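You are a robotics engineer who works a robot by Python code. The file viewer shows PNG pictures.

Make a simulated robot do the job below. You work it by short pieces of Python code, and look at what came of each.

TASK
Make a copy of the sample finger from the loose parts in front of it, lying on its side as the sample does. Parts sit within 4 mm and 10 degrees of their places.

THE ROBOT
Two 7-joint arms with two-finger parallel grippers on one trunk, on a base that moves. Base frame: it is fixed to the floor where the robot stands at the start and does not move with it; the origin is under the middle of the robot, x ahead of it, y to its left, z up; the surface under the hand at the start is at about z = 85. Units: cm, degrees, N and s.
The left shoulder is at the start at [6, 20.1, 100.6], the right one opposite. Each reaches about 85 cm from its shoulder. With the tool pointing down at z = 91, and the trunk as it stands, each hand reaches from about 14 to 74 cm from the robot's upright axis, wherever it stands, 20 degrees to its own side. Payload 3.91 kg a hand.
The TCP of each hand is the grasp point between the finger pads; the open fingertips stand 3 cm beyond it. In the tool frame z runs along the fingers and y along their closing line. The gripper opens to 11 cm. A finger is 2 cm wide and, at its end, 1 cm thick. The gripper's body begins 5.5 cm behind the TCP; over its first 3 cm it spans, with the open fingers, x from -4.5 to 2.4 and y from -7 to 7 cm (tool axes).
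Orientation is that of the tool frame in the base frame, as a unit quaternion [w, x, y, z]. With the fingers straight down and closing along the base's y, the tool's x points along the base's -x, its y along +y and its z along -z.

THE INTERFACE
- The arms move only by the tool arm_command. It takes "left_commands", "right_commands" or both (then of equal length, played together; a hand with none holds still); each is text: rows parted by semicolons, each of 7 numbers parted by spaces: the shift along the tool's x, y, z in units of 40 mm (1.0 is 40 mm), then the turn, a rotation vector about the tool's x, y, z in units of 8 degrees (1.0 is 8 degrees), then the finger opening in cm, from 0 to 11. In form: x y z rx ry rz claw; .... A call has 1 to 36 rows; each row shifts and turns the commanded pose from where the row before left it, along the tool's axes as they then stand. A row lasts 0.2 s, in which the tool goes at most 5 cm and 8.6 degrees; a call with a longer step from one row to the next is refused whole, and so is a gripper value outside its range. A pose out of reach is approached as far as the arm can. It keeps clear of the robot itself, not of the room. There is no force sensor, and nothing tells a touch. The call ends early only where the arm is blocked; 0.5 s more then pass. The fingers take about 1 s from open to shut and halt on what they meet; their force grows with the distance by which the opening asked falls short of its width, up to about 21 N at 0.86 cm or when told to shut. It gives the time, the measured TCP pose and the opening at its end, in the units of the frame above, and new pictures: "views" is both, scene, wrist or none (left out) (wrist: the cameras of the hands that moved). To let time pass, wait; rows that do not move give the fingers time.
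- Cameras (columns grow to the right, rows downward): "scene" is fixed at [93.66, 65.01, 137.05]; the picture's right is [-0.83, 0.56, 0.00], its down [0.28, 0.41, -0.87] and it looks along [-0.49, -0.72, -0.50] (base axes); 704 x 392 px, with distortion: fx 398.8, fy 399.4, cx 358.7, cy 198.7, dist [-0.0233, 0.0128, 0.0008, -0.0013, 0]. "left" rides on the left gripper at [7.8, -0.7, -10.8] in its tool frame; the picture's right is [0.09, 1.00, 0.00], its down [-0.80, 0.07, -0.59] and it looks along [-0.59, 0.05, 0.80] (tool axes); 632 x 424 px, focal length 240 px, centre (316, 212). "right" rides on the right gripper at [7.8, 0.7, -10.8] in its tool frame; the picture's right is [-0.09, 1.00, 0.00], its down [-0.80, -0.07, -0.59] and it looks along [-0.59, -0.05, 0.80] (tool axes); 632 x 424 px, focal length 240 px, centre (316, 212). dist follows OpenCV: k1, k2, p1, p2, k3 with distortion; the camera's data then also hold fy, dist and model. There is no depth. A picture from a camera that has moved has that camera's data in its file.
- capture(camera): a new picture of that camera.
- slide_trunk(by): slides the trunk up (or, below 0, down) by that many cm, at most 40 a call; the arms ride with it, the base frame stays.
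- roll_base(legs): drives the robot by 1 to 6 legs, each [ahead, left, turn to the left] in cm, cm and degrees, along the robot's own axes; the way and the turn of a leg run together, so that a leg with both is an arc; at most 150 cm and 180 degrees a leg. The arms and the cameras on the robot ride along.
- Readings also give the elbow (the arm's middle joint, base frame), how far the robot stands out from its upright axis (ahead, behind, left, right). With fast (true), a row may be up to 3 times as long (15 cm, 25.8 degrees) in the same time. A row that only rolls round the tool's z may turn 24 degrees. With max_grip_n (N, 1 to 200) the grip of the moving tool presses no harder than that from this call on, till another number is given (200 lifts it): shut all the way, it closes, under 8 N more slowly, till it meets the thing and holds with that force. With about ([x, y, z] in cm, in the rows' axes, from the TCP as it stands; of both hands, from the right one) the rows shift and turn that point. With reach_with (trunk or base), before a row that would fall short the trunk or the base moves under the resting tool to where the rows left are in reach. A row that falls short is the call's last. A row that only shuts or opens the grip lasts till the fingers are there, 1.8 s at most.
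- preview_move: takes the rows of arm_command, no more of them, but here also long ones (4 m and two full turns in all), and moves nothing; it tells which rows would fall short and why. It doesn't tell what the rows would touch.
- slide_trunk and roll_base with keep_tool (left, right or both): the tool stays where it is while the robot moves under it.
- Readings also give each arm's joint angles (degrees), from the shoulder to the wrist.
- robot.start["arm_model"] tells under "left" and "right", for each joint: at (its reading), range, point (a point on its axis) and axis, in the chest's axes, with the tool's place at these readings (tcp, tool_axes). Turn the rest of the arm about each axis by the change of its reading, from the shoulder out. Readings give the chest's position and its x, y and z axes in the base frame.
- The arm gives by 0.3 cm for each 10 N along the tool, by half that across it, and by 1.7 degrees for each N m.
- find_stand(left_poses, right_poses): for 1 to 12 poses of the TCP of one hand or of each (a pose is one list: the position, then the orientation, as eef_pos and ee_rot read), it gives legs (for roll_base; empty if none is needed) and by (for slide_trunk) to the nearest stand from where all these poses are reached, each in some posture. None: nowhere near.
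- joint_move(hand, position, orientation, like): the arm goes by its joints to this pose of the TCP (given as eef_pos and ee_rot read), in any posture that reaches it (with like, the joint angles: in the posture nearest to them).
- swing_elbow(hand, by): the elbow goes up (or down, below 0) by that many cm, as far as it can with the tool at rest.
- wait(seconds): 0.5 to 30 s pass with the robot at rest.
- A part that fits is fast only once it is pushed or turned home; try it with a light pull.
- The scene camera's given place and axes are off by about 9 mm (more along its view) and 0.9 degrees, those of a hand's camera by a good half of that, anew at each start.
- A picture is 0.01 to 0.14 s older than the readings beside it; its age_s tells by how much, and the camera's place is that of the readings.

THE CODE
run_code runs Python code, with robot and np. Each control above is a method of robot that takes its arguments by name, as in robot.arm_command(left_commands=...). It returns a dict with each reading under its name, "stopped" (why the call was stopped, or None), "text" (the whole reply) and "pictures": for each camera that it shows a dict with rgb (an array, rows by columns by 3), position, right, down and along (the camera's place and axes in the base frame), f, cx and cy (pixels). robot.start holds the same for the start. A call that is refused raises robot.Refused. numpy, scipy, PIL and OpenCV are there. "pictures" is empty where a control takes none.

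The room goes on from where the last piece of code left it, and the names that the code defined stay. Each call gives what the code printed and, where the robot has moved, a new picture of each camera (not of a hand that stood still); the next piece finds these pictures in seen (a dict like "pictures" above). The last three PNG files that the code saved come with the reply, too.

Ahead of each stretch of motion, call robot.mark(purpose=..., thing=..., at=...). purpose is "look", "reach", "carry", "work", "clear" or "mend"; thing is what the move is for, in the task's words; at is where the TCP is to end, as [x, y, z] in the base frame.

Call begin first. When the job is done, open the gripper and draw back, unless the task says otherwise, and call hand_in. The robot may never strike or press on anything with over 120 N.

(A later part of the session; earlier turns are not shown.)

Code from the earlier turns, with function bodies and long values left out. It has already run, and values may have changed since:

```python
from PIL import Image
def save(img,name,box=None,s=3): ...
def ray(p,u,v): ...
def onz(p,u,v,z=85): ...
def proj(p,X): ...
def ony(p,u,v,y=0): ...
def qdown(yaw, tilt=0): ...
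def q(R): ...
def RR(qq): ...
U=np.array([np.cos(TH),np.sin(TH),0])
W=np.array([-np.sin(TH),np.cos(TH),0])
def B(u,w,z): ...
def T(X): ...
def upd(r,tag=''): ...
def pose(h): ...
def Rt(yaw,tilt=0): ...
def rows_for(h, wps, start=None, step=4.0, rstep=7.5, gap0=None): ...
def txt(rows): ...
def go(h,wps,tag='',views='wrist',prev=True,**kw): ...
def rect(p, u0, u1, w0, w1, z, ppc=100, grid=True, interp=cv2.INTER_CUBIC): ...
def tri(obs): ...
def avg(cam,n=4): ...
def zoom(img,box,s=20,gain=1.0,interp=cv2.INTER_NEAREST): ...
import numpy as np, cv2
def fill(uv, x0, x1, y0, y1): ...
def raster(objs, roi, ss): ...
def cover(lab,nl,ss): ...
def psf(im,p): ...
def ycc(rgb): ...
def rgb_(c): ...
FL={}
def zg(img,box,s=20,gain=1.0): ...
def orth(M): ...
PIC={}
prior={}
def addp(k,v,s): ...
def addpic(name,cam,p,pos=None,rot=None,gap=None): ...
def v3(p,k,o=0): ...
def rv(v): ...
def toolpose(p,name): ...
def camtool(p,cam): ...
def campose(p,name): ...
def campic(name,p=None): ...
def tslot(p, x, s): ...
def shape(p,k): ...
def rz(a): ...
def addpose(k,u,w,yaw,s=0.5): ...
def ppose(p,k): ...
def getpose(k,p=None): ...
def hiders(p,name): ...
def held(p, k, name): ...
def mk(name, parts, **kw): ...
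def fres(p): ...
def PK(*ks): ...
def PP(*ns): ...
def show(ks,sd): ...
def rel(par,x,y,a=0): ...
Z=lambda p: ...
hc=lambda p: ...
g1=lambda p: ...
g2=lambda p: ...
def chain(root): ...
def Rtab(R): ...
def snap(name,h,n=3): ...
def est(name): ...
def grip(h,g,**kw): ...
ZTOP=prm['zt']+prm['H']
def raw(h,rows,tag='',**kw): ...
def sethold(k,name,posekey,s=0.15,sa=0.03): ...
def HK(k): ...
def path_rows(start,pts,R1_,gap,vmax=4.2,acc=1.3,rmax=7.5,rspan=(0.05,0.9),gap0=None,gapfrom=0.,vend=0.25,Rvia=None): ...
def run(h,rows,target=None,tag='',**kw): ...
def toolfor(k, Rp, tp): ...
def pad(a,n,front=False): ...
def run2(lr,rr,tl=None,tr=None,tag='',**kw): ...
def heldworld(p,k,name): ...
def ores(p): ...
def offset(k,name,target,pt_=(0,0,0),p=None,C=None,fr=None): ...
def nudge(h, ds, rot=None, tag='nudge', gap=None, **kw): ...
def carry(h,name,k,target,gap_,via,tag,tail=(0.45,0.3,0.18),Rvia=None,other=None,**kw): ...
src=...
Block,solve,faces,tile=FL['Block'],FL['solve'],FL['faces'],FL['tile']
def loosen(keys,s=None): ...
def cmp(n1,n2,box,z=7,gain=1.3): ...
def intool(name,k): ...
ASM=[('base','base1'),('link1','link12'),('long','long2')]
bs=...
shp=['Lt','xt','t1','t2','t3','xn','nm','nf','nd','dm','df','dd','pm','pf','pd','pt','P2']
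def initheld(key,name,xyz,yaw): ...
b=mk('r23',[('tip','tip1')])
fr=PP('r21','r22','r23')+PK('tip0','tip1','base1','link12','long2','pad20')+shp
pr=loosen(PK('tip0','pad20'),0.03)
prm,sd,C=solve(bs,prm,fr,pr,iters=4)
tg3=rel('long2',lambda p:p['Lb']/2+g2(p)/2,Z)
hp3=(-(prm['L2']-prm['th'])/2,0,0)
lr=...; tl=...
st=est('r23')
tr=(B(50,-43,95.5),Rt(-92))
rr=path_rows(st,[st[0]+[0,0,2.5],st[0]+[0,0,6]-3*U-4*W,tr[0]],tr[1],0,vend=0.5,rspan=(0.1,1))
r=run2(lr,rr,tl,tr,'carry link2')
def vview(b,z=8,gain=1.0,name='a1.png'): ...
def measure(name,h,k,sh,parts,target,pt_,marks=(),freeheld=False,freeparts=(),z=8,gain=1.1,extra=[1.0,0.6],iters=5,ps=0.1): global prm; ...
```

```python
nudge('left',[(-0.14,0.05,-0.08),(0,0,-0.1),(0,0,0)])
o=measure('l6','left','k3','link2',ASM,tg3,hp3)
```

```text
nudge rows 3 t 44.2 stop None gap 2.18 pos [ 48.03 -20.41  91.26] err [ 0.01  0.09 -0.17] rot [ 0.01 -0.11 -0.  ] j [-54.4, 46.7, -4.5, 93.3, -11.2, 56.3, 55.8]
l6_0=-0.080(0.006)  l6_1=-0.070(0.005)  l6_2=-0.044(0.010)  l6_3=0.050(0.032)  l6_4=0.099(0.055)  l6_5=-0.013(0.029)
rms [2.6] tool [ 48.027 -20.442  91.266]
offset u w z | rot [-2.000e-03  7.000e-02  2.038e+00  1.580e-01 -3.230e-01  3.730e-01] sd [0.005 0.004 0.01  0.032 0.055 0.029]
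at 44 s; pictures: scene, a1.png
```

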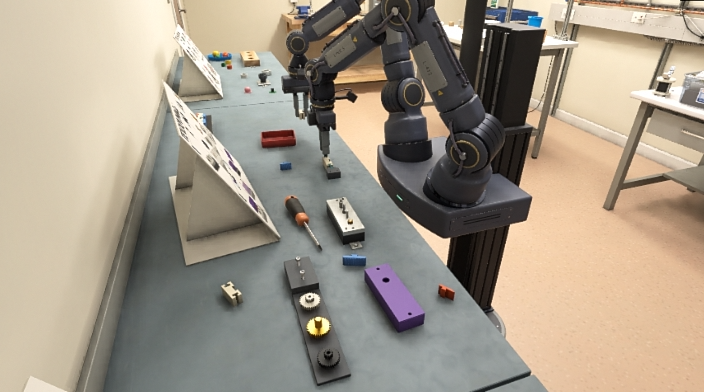

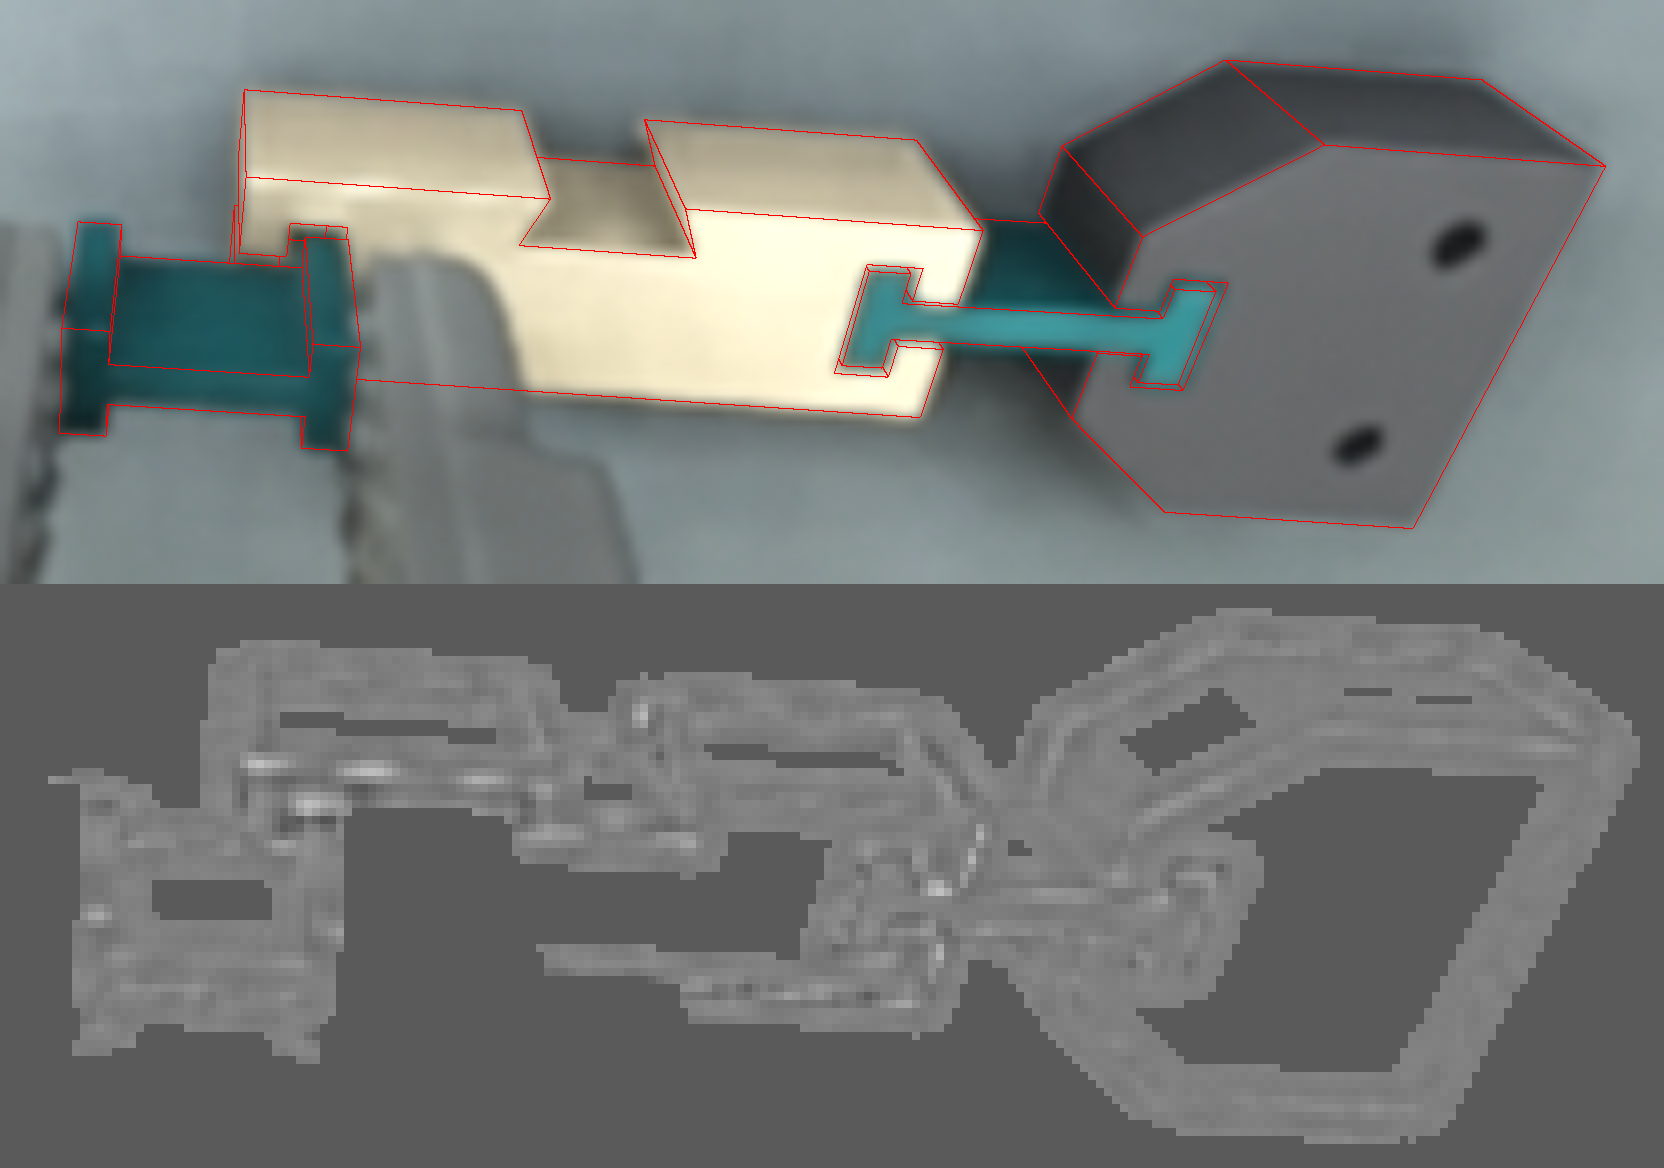

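```python
nudge('left',[(0,-0.08,0),(0,0,-0.03),(0,0,-0.08),(0,0,-0.12),(0,0,-0.17)])
o=measure('l7','left','k3','link2',ASM,tg3,hp3,freeparts=['long2','link12'])
cmp('l6','l7',(280,135,370,205),6)
```

```text
nudge rows 5 t 45.7 stop None gap 2.18 pos [ 48.12 -20.5   90.91] err [ 0.09 -0.01  0.05] rot [ 0.01 -0.11 -0.  ] j [-54.3, 47.2, -4.5, 93.4, -11.2, 55.8, 55.8]
l7_0=-0.100(0.009)  l7_1=0.041(0.009)  l7_2=-0.055(0.010)  l7_3=0.003(0.032)  l7_4=0.057(0.054)  l7_5=0.081(0.040)  long2.u=48.192(0.007)  long2.w=-17.082(0.006)  long2.a=-92.019(0.067)  link12.u=48.333(0.007)  link12.w=-13.298(0.012)  link12.a=-91.389(0.292)
rms [2.7] tool [ 48.108 -20.463  90.889]
offset u w z | rot [ 0.071  0.04   1.66   0.123 -0.419  0.243] sd [0.006 0.004 0.01  0.032 0.054 0.053]
at 46 s; pictures: scene, left, a1.png, a.png
```

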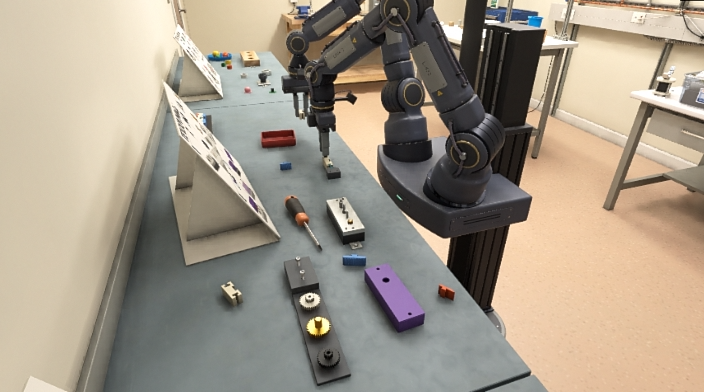

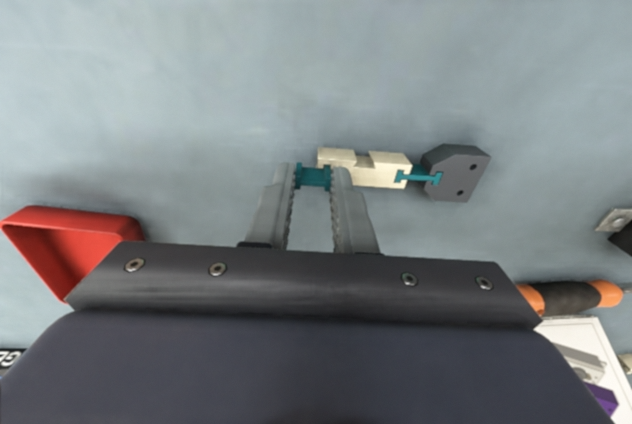

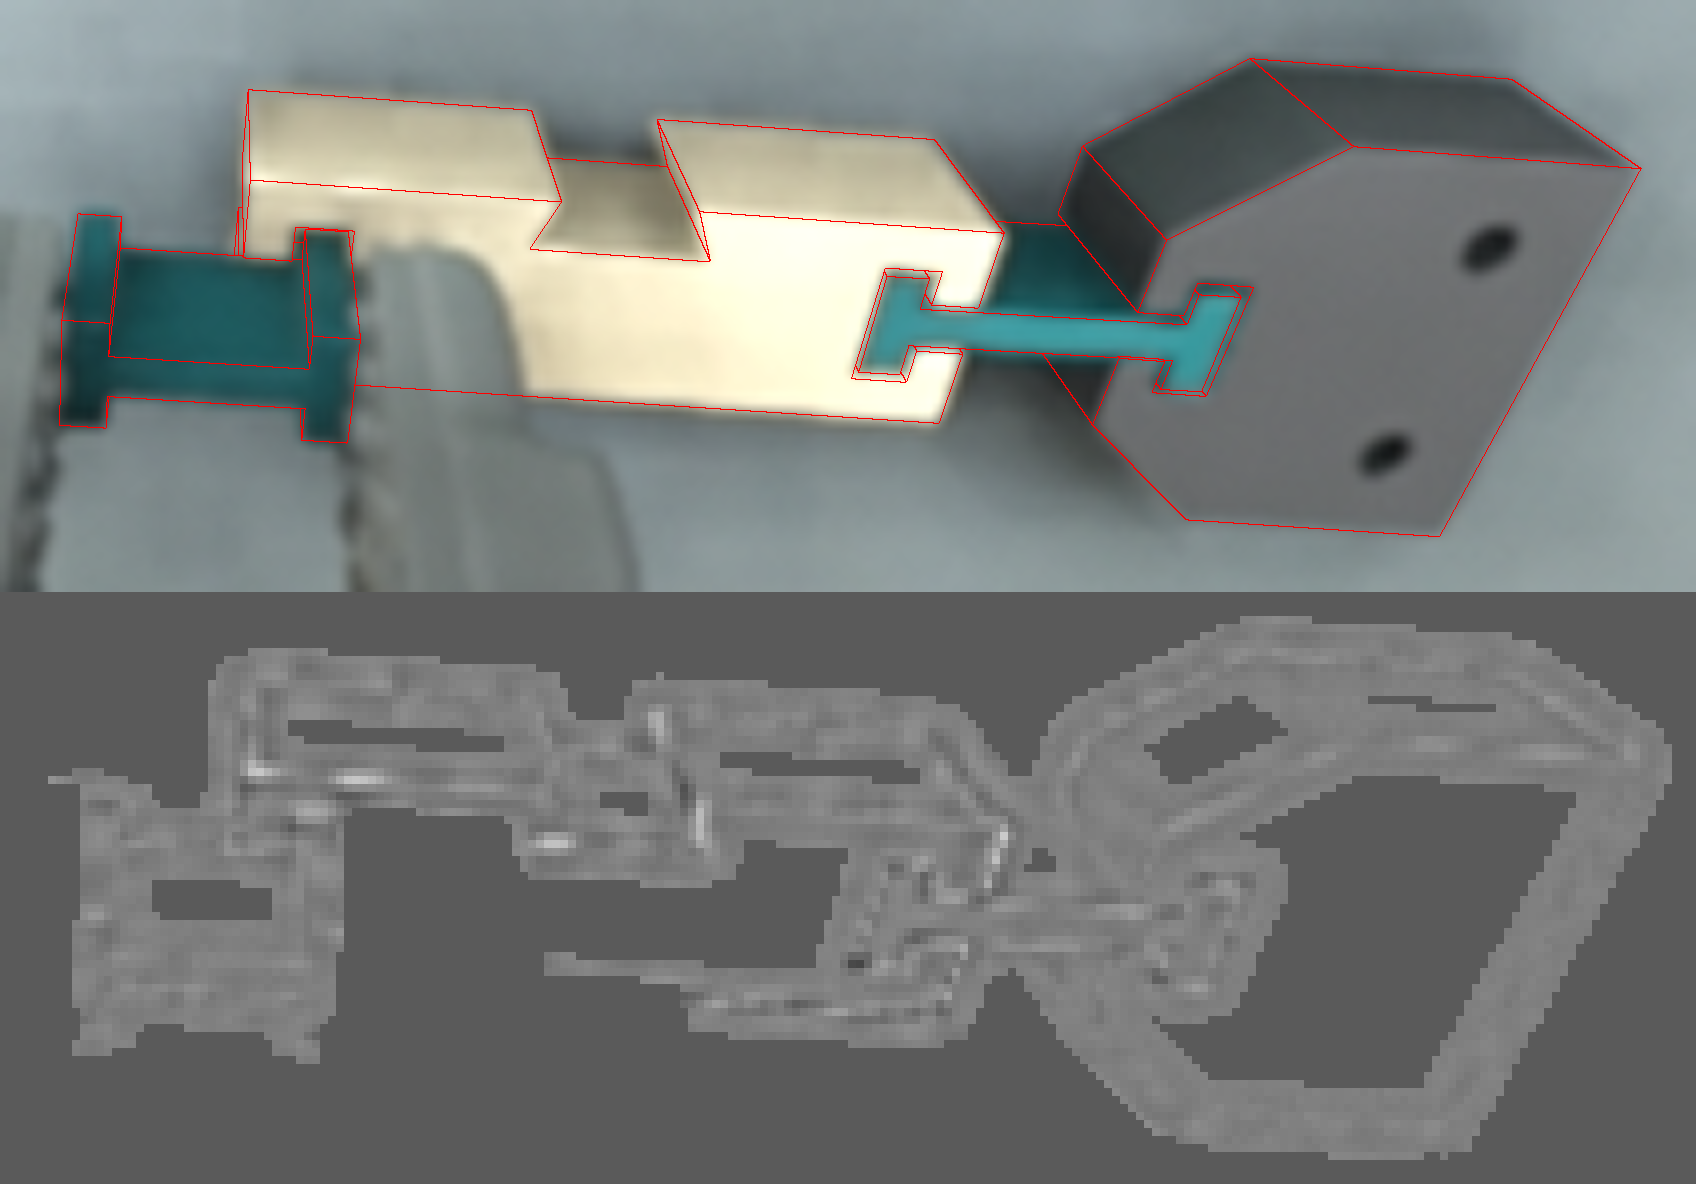

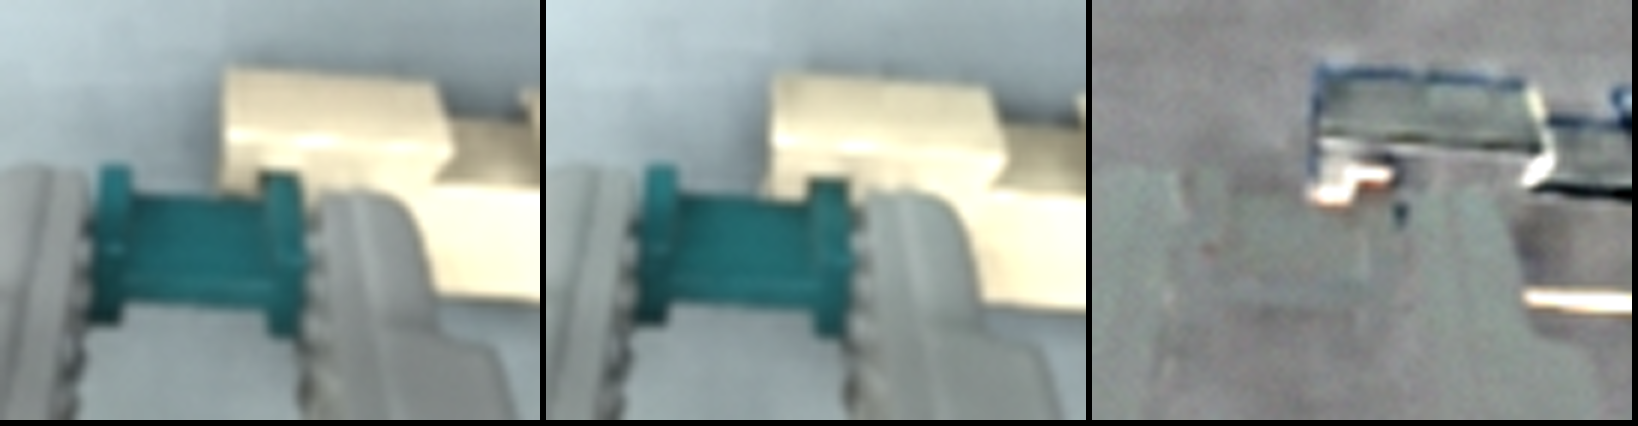

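```python
nudge('left',[(-0.03,-0.02,-0.22),(0,0,-0.27),(0,0,-0.17),(0,0,-0.08)])
robot.mark(purpose='clear',thing='short link',at=list(pose('left')[0]))
grip('left',3.2)
snap('l8','left')
o=measure('l8','left','k3','link2',ASM,tg3,hp3,freeparts=['long2','link12'])
cmp('l7','l8',(280,135,370,205),6)
```

```text
nudge rows 4 t 46.7 stop None gap 2.18 pos [ 48.09 -20.55  90.21] err [ 0.   -0.03  0.04] rot [-0.01  0.11  0.  ] j [-54.2, 48.0, -4.6, 93.8, -11.3, 54.6, 56.0]
grip t 47.5 None gap 3.18 pos [ 48.12 -20.51  90.24]
l8_0=-0.010(0.008)  l8_1=-0.030(0.007)  l8_2=-0.081(0.008)  l8_3=-0.119(0.035)  l8_4=-0.011(0.054)  l8_5=0.073(0.040)  long2.u=48.143(0.006)  long2.w=-17.107(0.006)  long2.a=-92.789(0.058)  link12.u=48.325(0.006)  link12.w=-13.305(0.011)  link12.a=-91.595(0.304)
rms [5.4] tool [ 48.057 -20.492  90.168]
offset u w z | rot [ 0.102  0.03   0.939  0.068 -0.414  0.96 ] sd [0.005 0.003 0.007 0.035 0.054 0.043]
at 48 s; pictures: scene, left, a1.png, a.png
```

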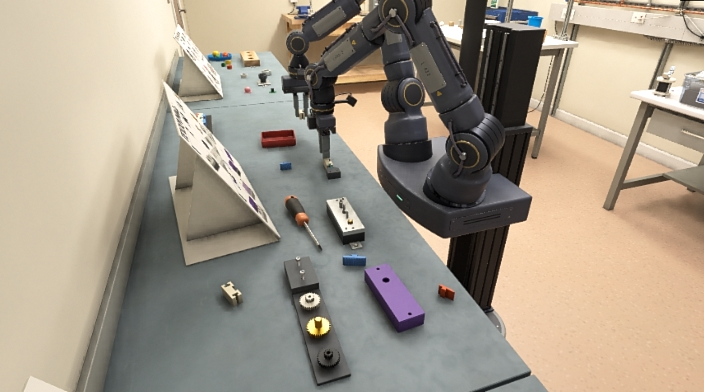

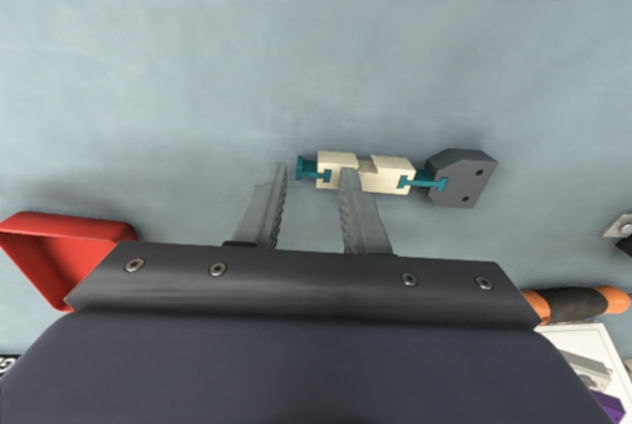

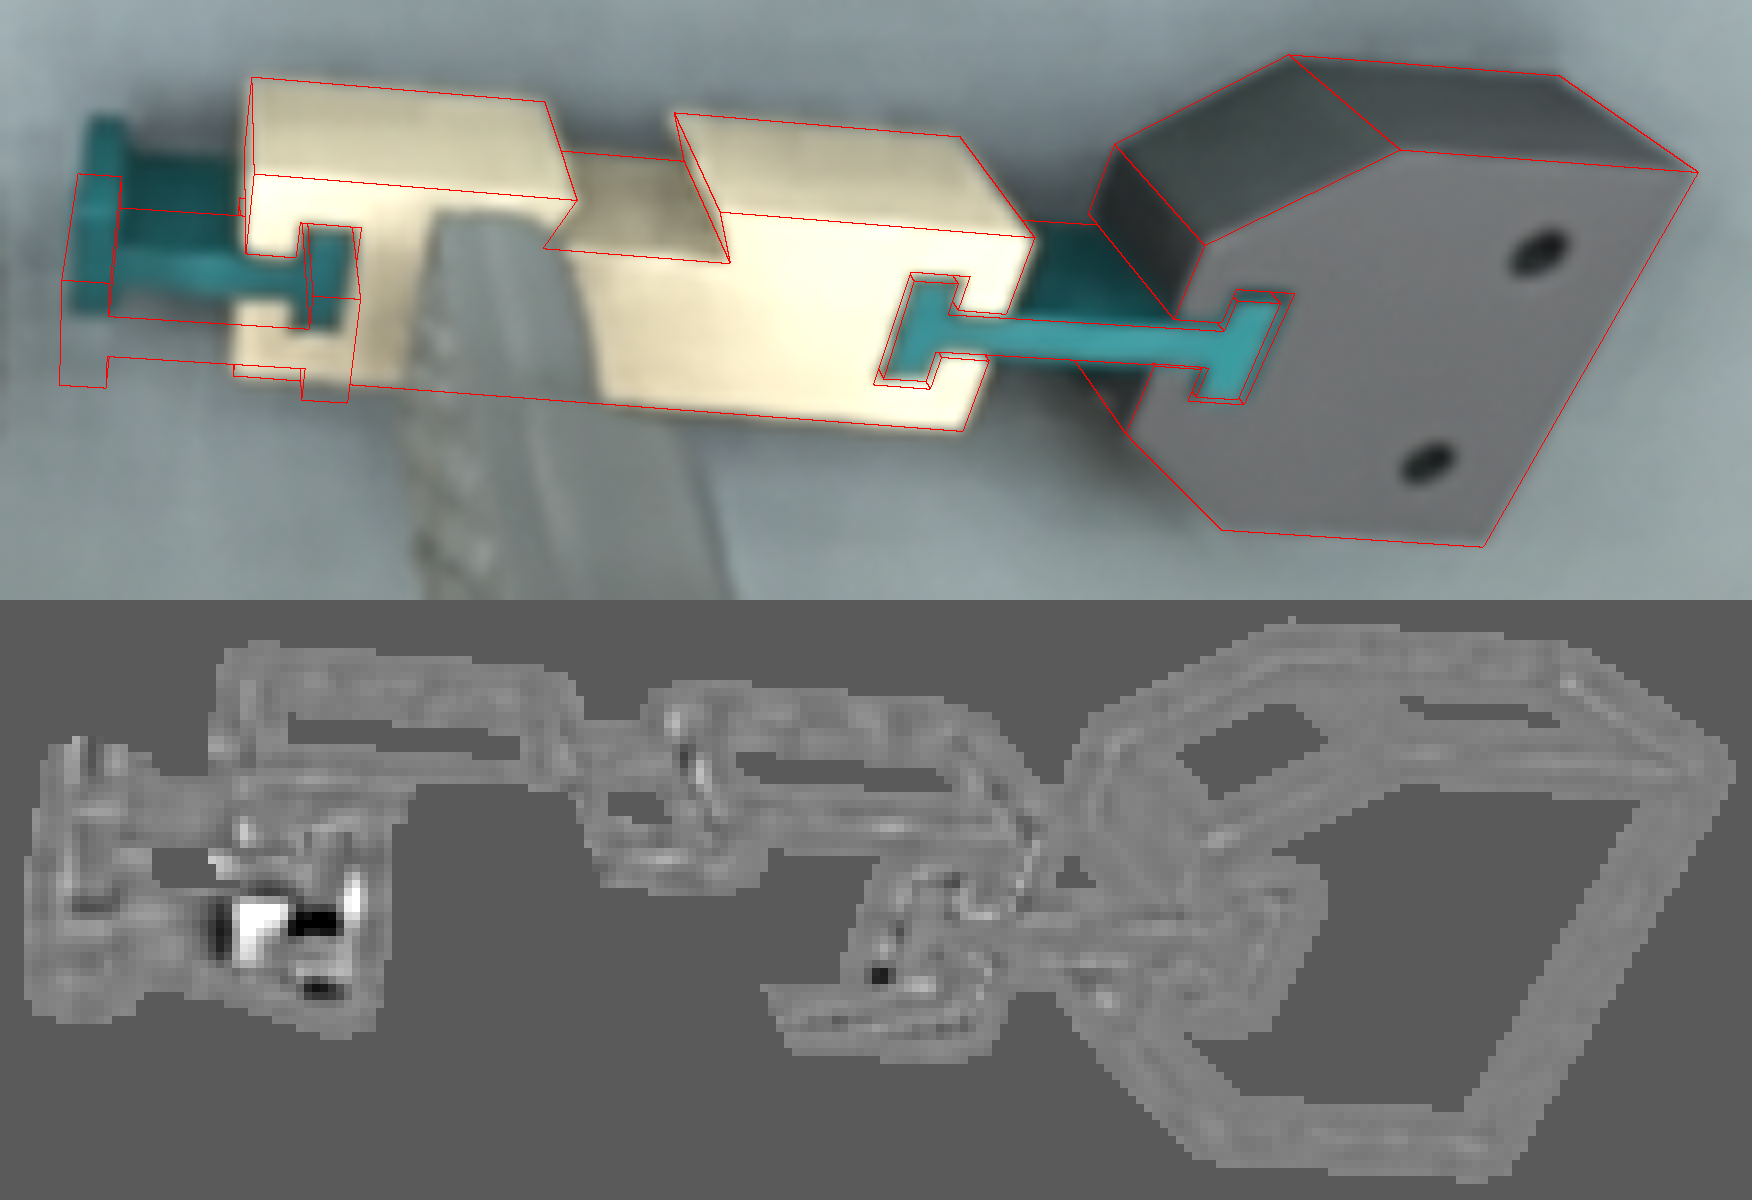

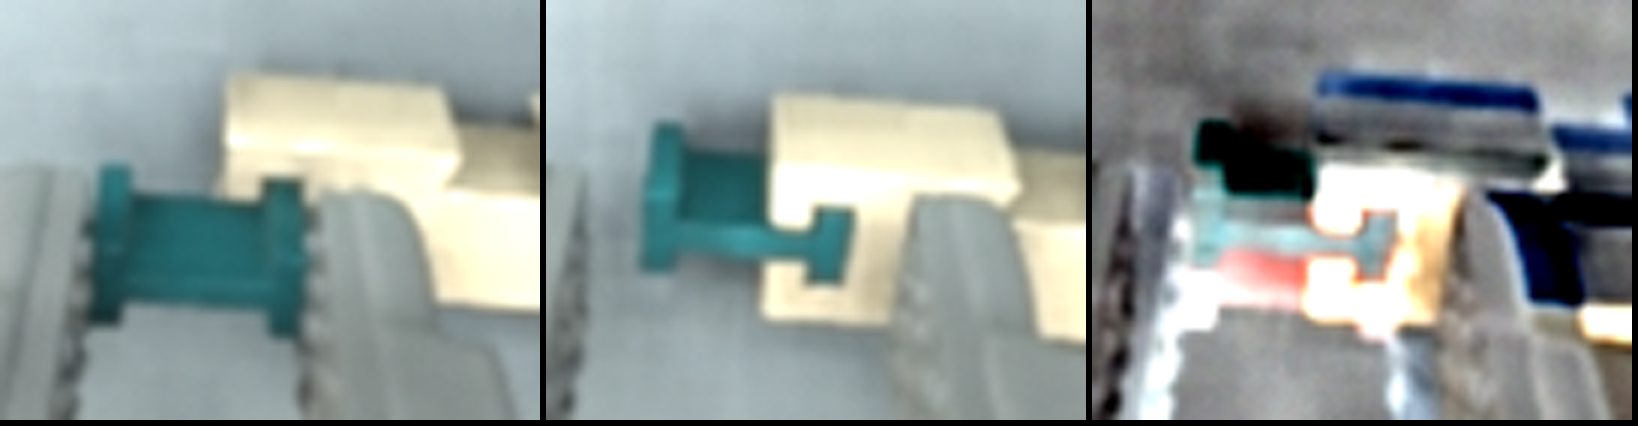

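```python
Rp,tp=tg3(prm);addpose('link22',tp[0],tp[1],getpose('long2')[2]);addp('link22.z',prm['zt'],0.3)
ASM=[('base','base1'),('link1','link12'),('long','long2'),('link2','link22')]
b=mk('l8',ASM,ss=4);fr=PP('l8')+PK('long2','link12','link22')+['link22.z']
prm,sd,C=solve([b],prm,fr,loosen(PK('long2','link12')),iters=4,verbose=False);show(fr,sd);vview(b)
prm['link22.z']=prm['zt']
Rp,tp=ppose(prm,'pad10');gp=tp+Rp@[0,-0.1,0];a=getpose('pad10')[2]-180
tl=(B(gp[0],gp[1],ZTOP+2.4),Rt(a));sl=est('l8')
lr=path_rows(sl,[sl[0]+[0,0,2.0]+0.3*W,sl[0]+[0,0,6]+6*W+1*U,B(53,12,98.5),tl[0]+[0,0,6.0]-4*W-0.5*U,tl[0]+[0,0,2.5],tl[0]],tl[1],3.2,vend=0.3,vmax=4.6,acc=1.5)
tg4=rel('link22',lambda p:(p['L2']-p['th'])/2-hc(p),Z);hp4=(hc(prm),0,0)
rr,tr=carry('right','r24','k4',tg4,0.7,lambda a,b:[b+[0,0,0.9]-3*W],'')
rr=pad(rr,max(len(rr),len(lr)),front=True);print(len(lr),len(rr))
robot.mark(purpose='carry',thing='tip bone',at=list(tr[0]-[0,0,2.6]))
r=run2(lr,rr,tl,tr,'carry tip')
if r:
    snap('l9','left');snap('r25','right')
    o=measure('r25','right','k4','tip',ASM,tg4,hp4,marks=[('pad2','pad20')],extra=[2,1.2,0.7],freeparts=['long2','link22','link12'],ps=0.03)
```

```text
l8_0=-0.024(0.008)  l8_1=-0.027(0.007)  l8_2=-0.087(0.008)  l8_3=-0.117(0.035)  l8_4=0.030(0.054)  l8_5=-0.033(0.041)  long2.u=48.125(0.007)  long2.w=-17.107(0.006)  long2.a=-92.984(0.059)  link12.u=48.318(0.006)  link12.w=-13.305(0.011)  link12.a=-91.951(0.325)  link22.u=48.058(0.016)  link22.w=-20.468(0.009)  link22.a=-93.771(0.486)  link22.z=84.807(0.026)
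17 17
left carry tip rows 17 t 52.1 stop None gap 3.18 pos [54.91 27.08 89.27] err [-0.05 -0.22 -0.01] rot [ 0.24  0.21 -0.15] j [-0.6, 20.5, -20.8, 106.1, -16.1, 49.1, -31.0]
right carry tip rows 17 t 52.1 stop None gap 1.73 pos [ 47.83 -22.21  91.39] err [-0.14 -0.04  0.03] rot [-0.14 -0.12  0.48] j [-29.2, 15.9, -12.4, 124.3, -21.6, 48.3, 126.6]
r25_0=0.066(0.002)  r25_1=0.090(0.001)  r25_2=0.026(0.003)  r25_3=0.074(0.008)  r25_4=0.108(0.016)  r25_5=-0.093(0.006)  long2.u=48.126(0.002)  long2.w=-17.109(0.001)  long2.a=-92.931(0.015)  link22.u=47.994(0.008)  link22.w=-20.482(0.005)  link22.a=-93.481(0.418)  link12.u=48.308(0.003)  link12.w=-13.303(0.003)  link12.a=-91.926(0.175)
rms [9.3, 7.3] tool [ 47.9   -22.067  91.35 ]
offset u w z | rot [-0.01   0.123  2.626 -0.025 -0.029  0.125] sd [0.008 0.005 0.003 0.008 0.016 0.418]
at 52 s; pictures: scene, right, left, a1.png
```

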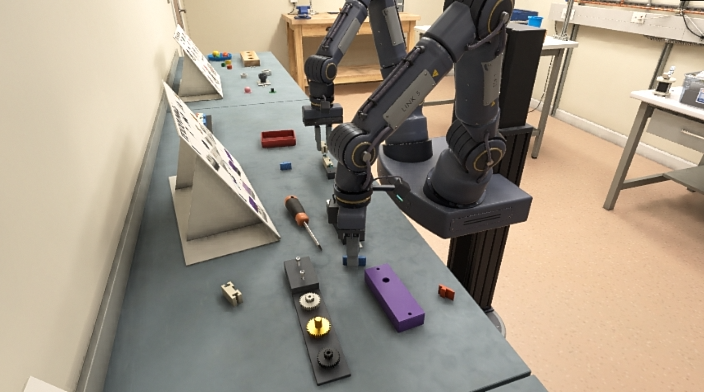

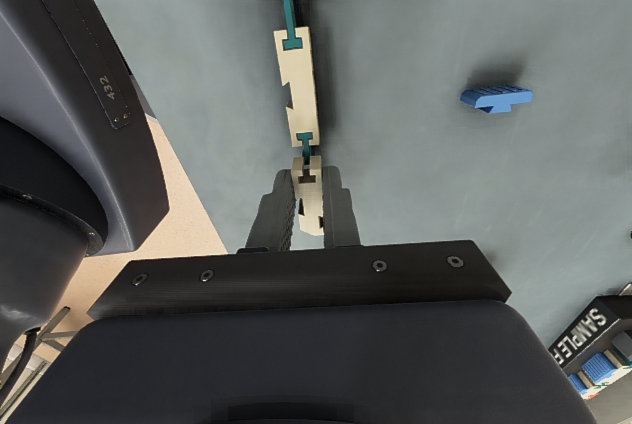

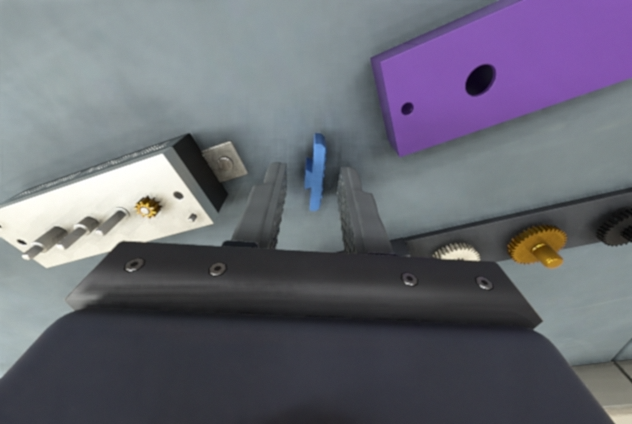

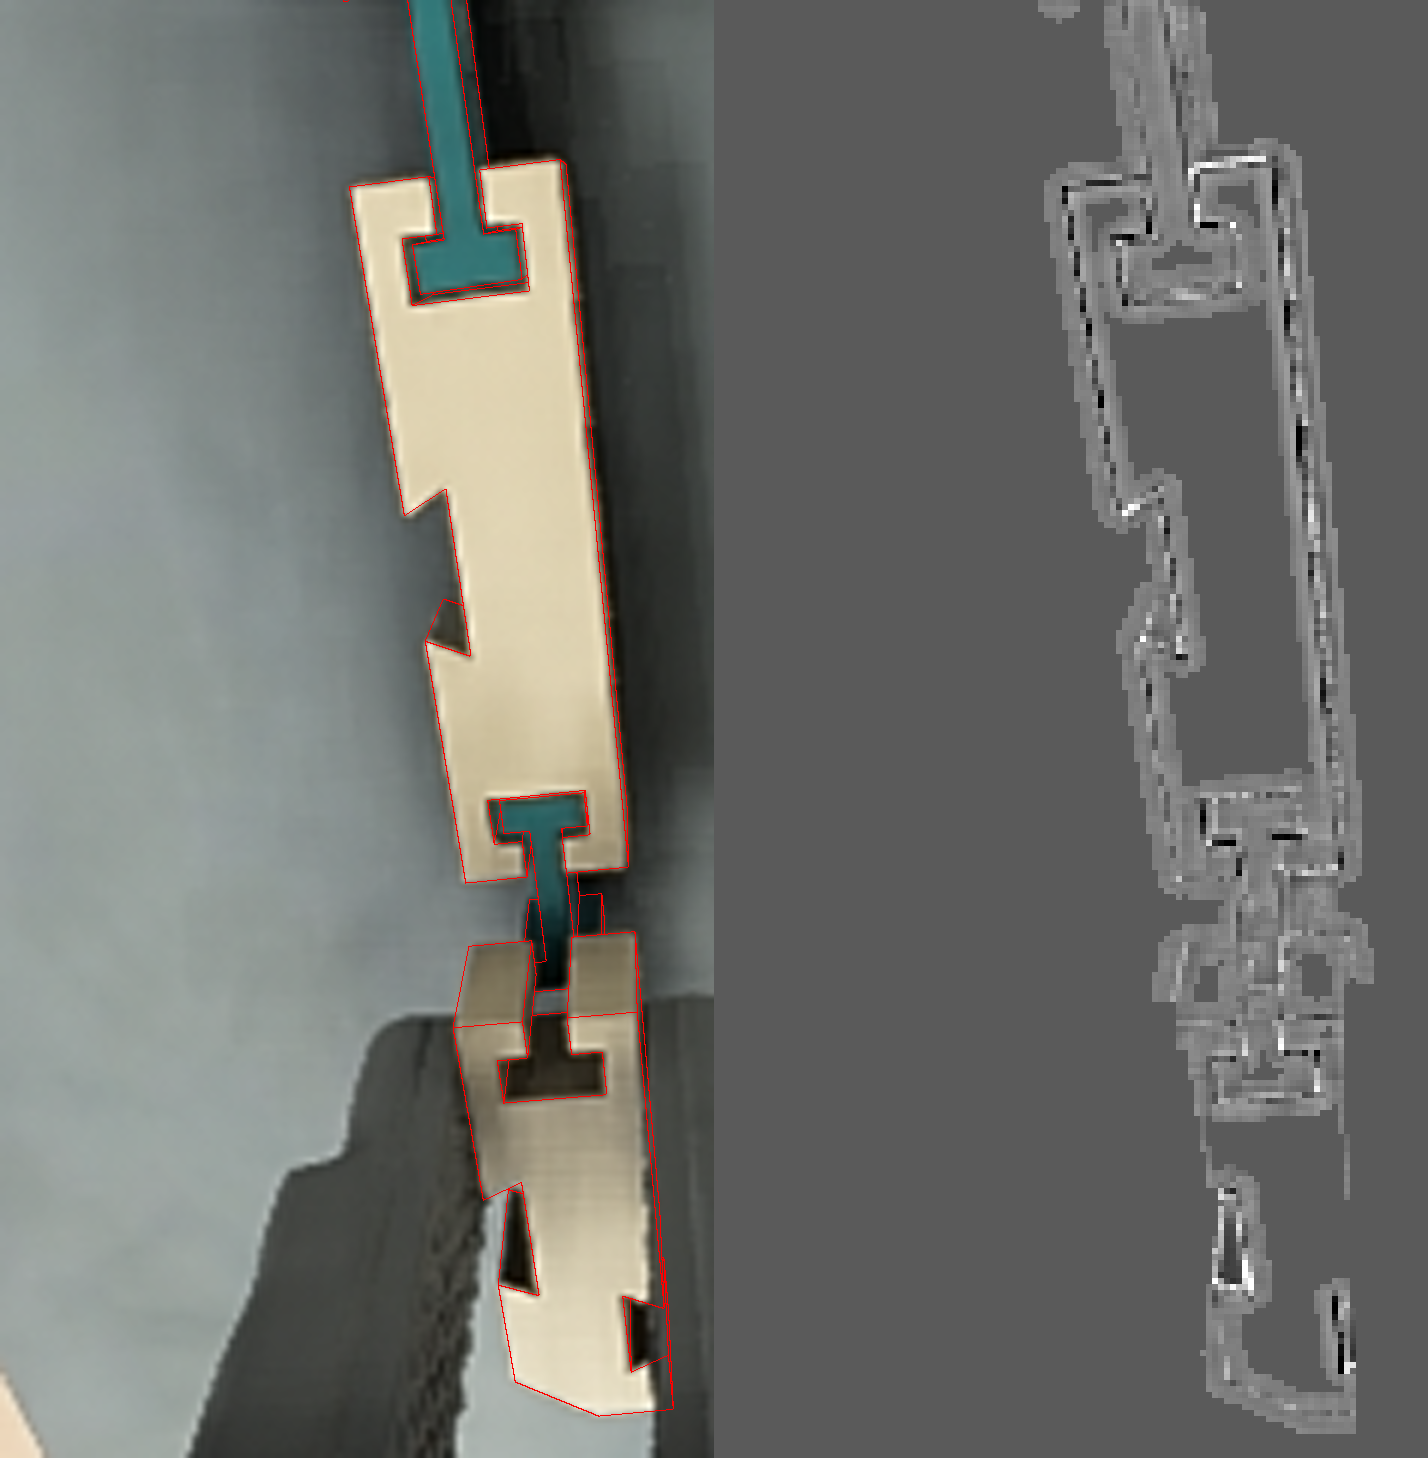

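```python
nudge('right',[(0.01,-0.05,-0.17),(0,0,-0.2),(0,0,-0.12)])
o=measure('r26','right','k4','tip',ASM,tg4,hp4,marks=[('pad2','pad20')],freeparts=['long2','link22'],ps=0.03,iters=7)
b=mk('r26',ASM+[('tip','k4')],roi=(280,120,336,195));vview(b,14,1.5)
```

```text
nudge rows 3 t 53.1 stop None gap 1.73 pos [ 47.91 -22.25  90.85] err [ 0.07  0.01 -0.05] rot [0. 0. 0.] j [-28.8, 16.5, -12.7, 124.6, -21.8, 47.2, 126.4]
r26_0=0.011(0.002)  r26_1=0.083(0.001)  r26_2=-0.001(0.003)  r26_3=0.100(0.009)  r26_4=0.437(0.015)  r26_5=0.050(0.006)  long2.u=48.126(0.001)  long2.w=-17.132(0.001)  long2.a=-92.829(0.015)  link22.u=47.976(0.004)  link22.w=-20.519(0.003)  link22.a=-93.386(0.168)
rms [11.9, 9.4] tool [ 47.913 -22.23   90.905]
offset u w z | rot [-2.000e-03 -8.000e-03  2.179e+00 -9.400e-02  2.790e-01  1.340e-01] sd [0.005 0.003 0.003 0.009 0.015 0.168]
at 53 s; pictures: scene, right, a1.png
```

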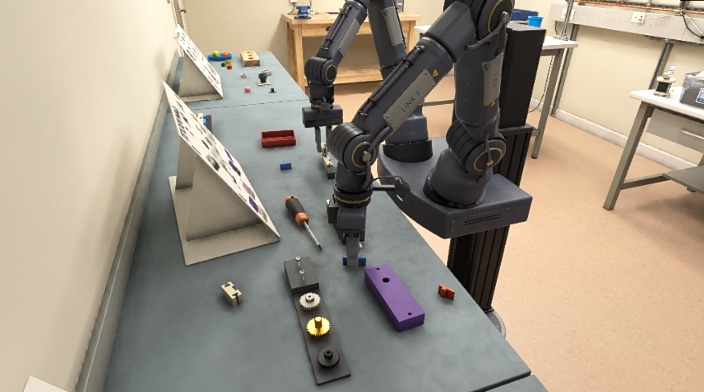

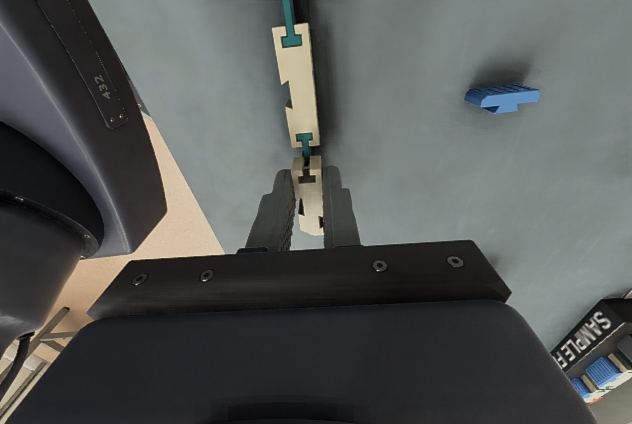

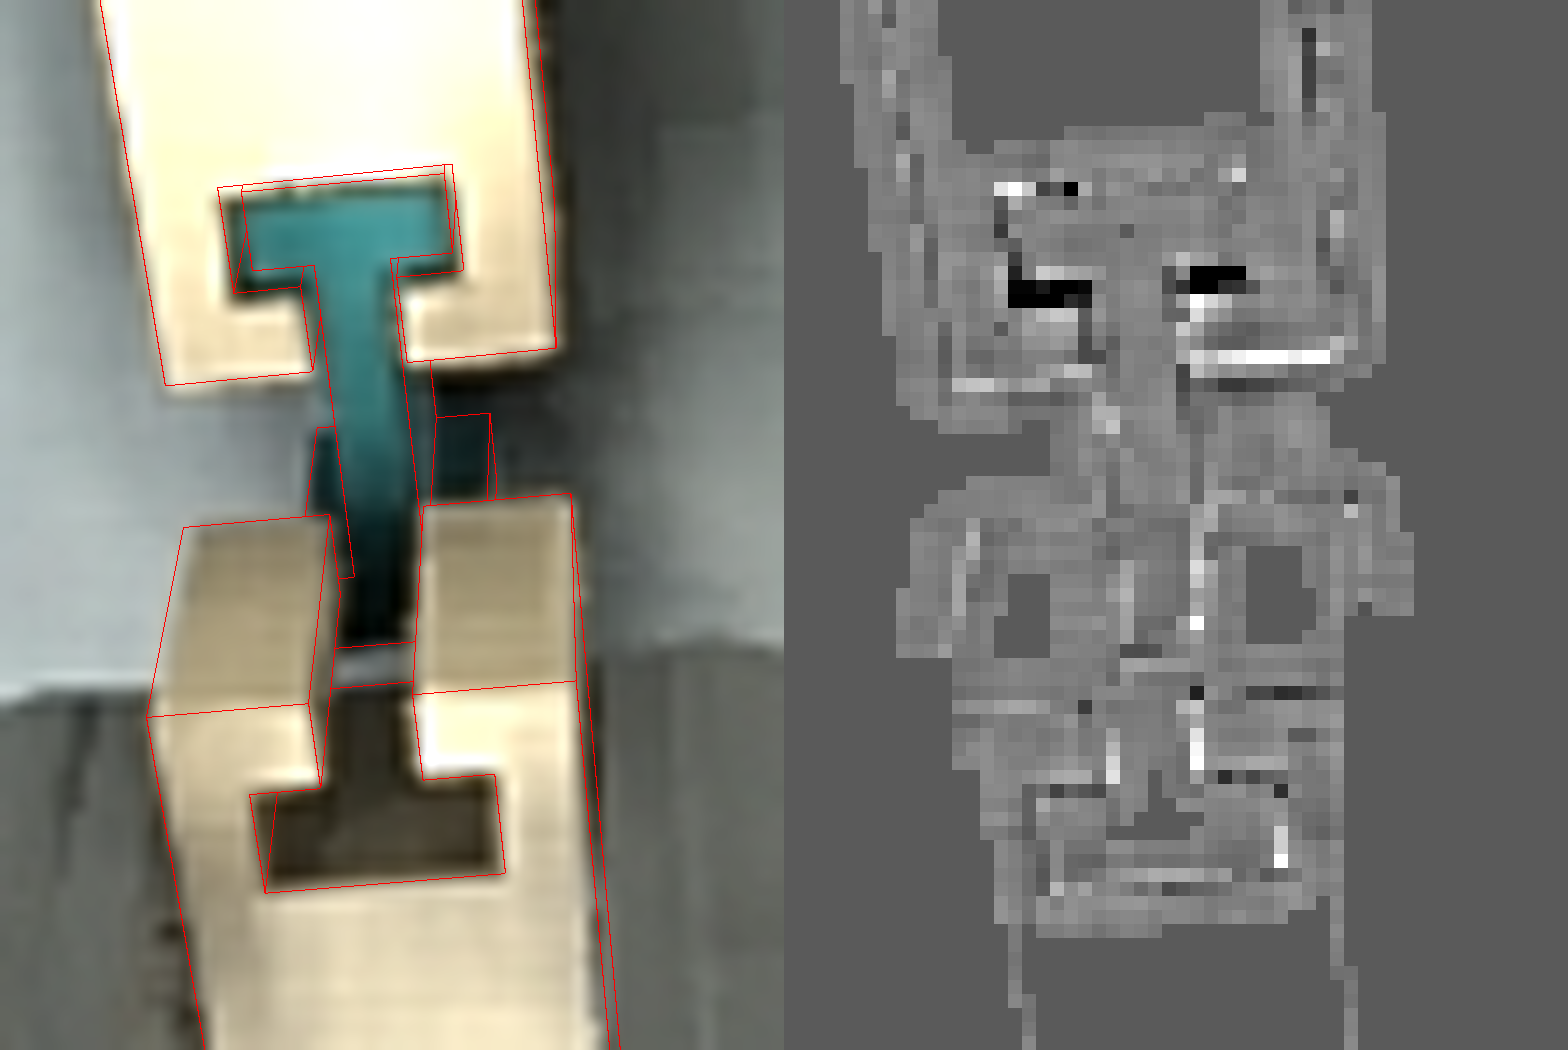

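```python
src=src.replace("basis.append((k,np.ones_like(xx)));pri.append(60.)","basis.append((k,np.ones_like(xx)));pri.append(1e3 if k in tops else (30. if a>40 else 10. if a>12 else 4.))")
src=src.replace("        basis=[];pri=[]\n","        basis=[];pri=[]\n        tops=set(1+np.r_[0,np.cumsum([len(o[0]) for o in objs])])\n")
src=src.replace("for i,(fs,R,t) in enumerate(objs): own[k:k+len(fs)]=i;k+=len(fs)","for i,(fs,R,t) in enumerate(objs): own[k+1:k+len(fs)]=i;k+=len(fs)")
ps_=FL['PSF'];exec(src,FL);FL['PSF'].update(ps_);Block,solve,faces,tile=FL['Block'],FL['solve'],FL['faces'],FL['tile']
for i in range(6): prm[f'r26_{i}']=0;prm[f'r25_{i}']=0
bs=[mk(n,ASM+[('tip','k4')],ss=4) for n in('r25','r26')]+[mk(n,[('pad2','pad20')]) for n in('r25','r26')]
fr=PP('r25','r26')
prm,sd,C=solve(bs,prm,fr,prior,iters=5,extra=[2,1.5,1.2,1,0.8]);show(fr,sd)
fr=PP('r25','r26')+PK('long2','link22','link12','pad20')+HK('k4')
pr=loosen(PK('long2','link22','link12','pad20'),0.04);pr.update({k:(prm[k],0.02 if k[-1] in '012' else 0.005) for k in HK('k4')})
prm,sd,C=solve(bs,prm,fr,pr,iters=6,extra=[0.8,0.6,0.5]);show(fr,sd)
o=offset('k4','r25',tg4,hp4,C=C,fr=fr);o=offset('k4','r26',tg4,hp4,C=C,fr=fr)
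b=mk('r26',ASM+[('tip','k4')],roi=(280,120,336,195));vview(b,14,1.5)
```

```text
0 rms [2.6, 2.9, 1.9, 2.5] step/sd 14.3
1 rms [1.8, 1.7, 1.5, 1.5] step/sd 2.7
2 rms [1.9, 1.9, 1.9, 1.8] step/sd 1.1
3 rms [2.4, 2.3, 2.3, 2.3] step/sd 1.1
4 rms [3.3, 3.3, 3.1, 3.1] step/sd 1.5
r25_0=0.067(0.003)  r25_1=0.070(0.003)  r25_2=0.003(0.006)  r25_3=0.006(0.032)  r25_4=-0.004(0.036)  r25_5=0.029(0.012)  r26_0=-0.019(0.003)  r26_1=0.105(0.003)  r26_2=-0.056(0.006)  r26_3=0.028(0.035)  r26_4=0.070(0.034)  r26_5=0.061(0.011)
0 rms [3.3, 3.2, 3.1, 3.1] step/sd 4.2
1 rms [4.3, 4.2, 4.1, 4.3] step/sd 2.3
2 rms [5.3, 5.1, 4.9, 5.2] step/sd 2.4
3 rms [9.0, 8.8, 7.3, 7.8] step/sd 3.1
4 rms [9.0, 8.8, 7.3, 7.8] step/sd 2.1
5 rms [9.0, 8.7, 7.3, 7.8] step/sd 2.4
r25_0=0.073(0.002)  r25_1=0.075(0.001)  r25_2=0.034(0.003)  r25_3=0.015(0.008)  r25_4=0.271(0.016)  r25_5=0.055(0.006)  r26_0=-0.017(0.001)  r26_1=0.105(0.001)  r26_2=-0.034(0.002)  r26_3=0.106(0.008)  r26_4=0.309(0.015)  r26_5=0.100(0.006)  long2.u=48.106(0.001)  long2.w=-17.129(0.001)  long2.a=-92.798(0.011)  link22.u=47.954(0.003)  link22.w=-20.521(0.004)  link22.a=-93.187(0.208)  link12.u=48.270(0.002)  link12.w=-13.320(0.002)  link12.a=-91.894(0.132)  pad20.u=60.016(0.002)  pad20.w=-19.476(0.002)  pad20.a=177.608(0.047)  k4.h0=-0.009(0.003)  k4.h1=0.011(0.002)  k4.h2=0.024(0.004)  k4.h3=-0.668(0.050)  k4.h4=-0.035(0.030)  k4.h5=0.085(0.020)
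offset u w z | rot [ 0.029  0.134  2.61  -0.162 -0.53  -0.105] sd [0.004 0.004 0.005 0.032 0.053 0.209]
offset u w z | rot [ 0.006  0.007  2.123 -0.166 -0.514 -0.099] sd [0.004 0.004 0.004 0.032 0.053 0.209]
at 53 s; pictures: a1.png
```

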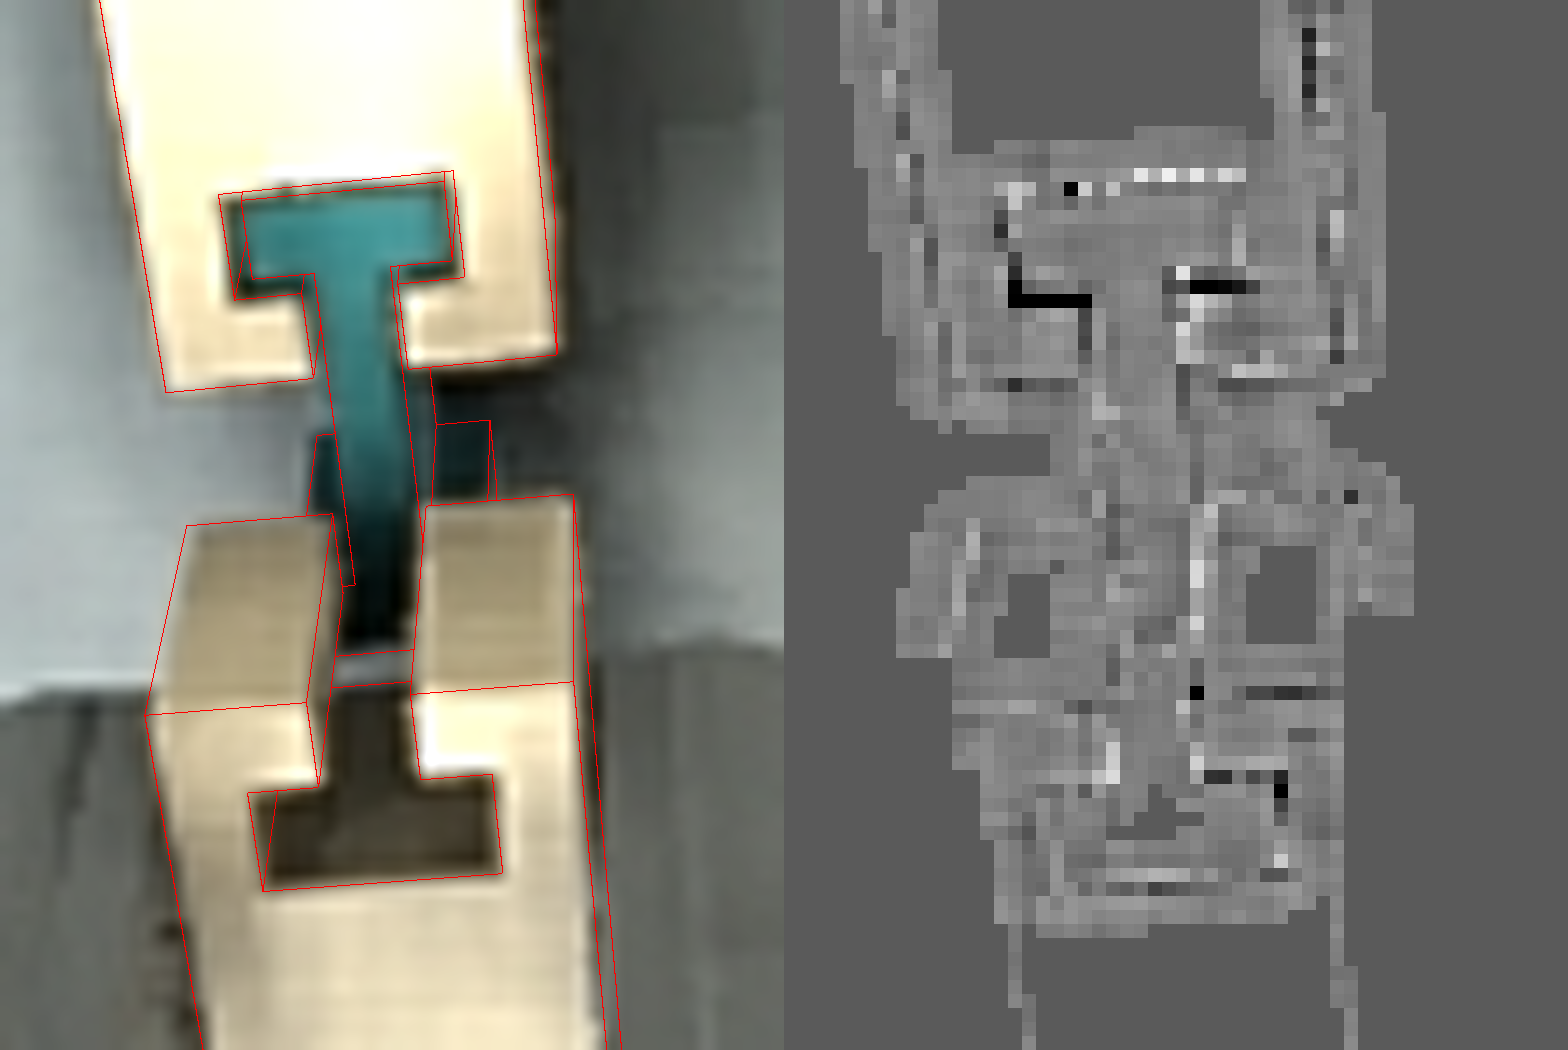

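```python
nudge('right',[(-0.005,0.005,-0.1),(0,0,-0.1),(0,0,-0.14),(0,0,-0.16)])
o=measure('r27','right','k4','tip',ASM,tg4,hp4,marks=[('pad2','pad20')],extra=[1.5,1,0.7],iters=4)
cmp('r26','r27',(275,115,345,245),7)
```

```text
nudge rows 4 t 54.1 stop None gap 1.73 pos [ 47.88 -22.3   90.27] err [-0.02 -0.05 -0.08] rot [0. 0. 0.] j [-28.7, 17.3, -12.9, 125.1, -22.0, 46.0, 126.6]
r27_0=-0.017(0.001)  r27_1=0.060(0.001)  r27_2=0.027(0.002)  r27_3=0.027(0.008)  r27_4=0.211(0.013)  r27_5=0.036(0.004)
rms [9.1, 8.0] tool [ 47.877 -22.212  90.327]
offset u w z | rot [ 0.002  0.003  1.579 -0.162 -0.579 -0.108] sd [0.001 0.    0.002 0.008 0.013 0.004]
at 54 s; pictures: scene, right, a1.png, a.png
```

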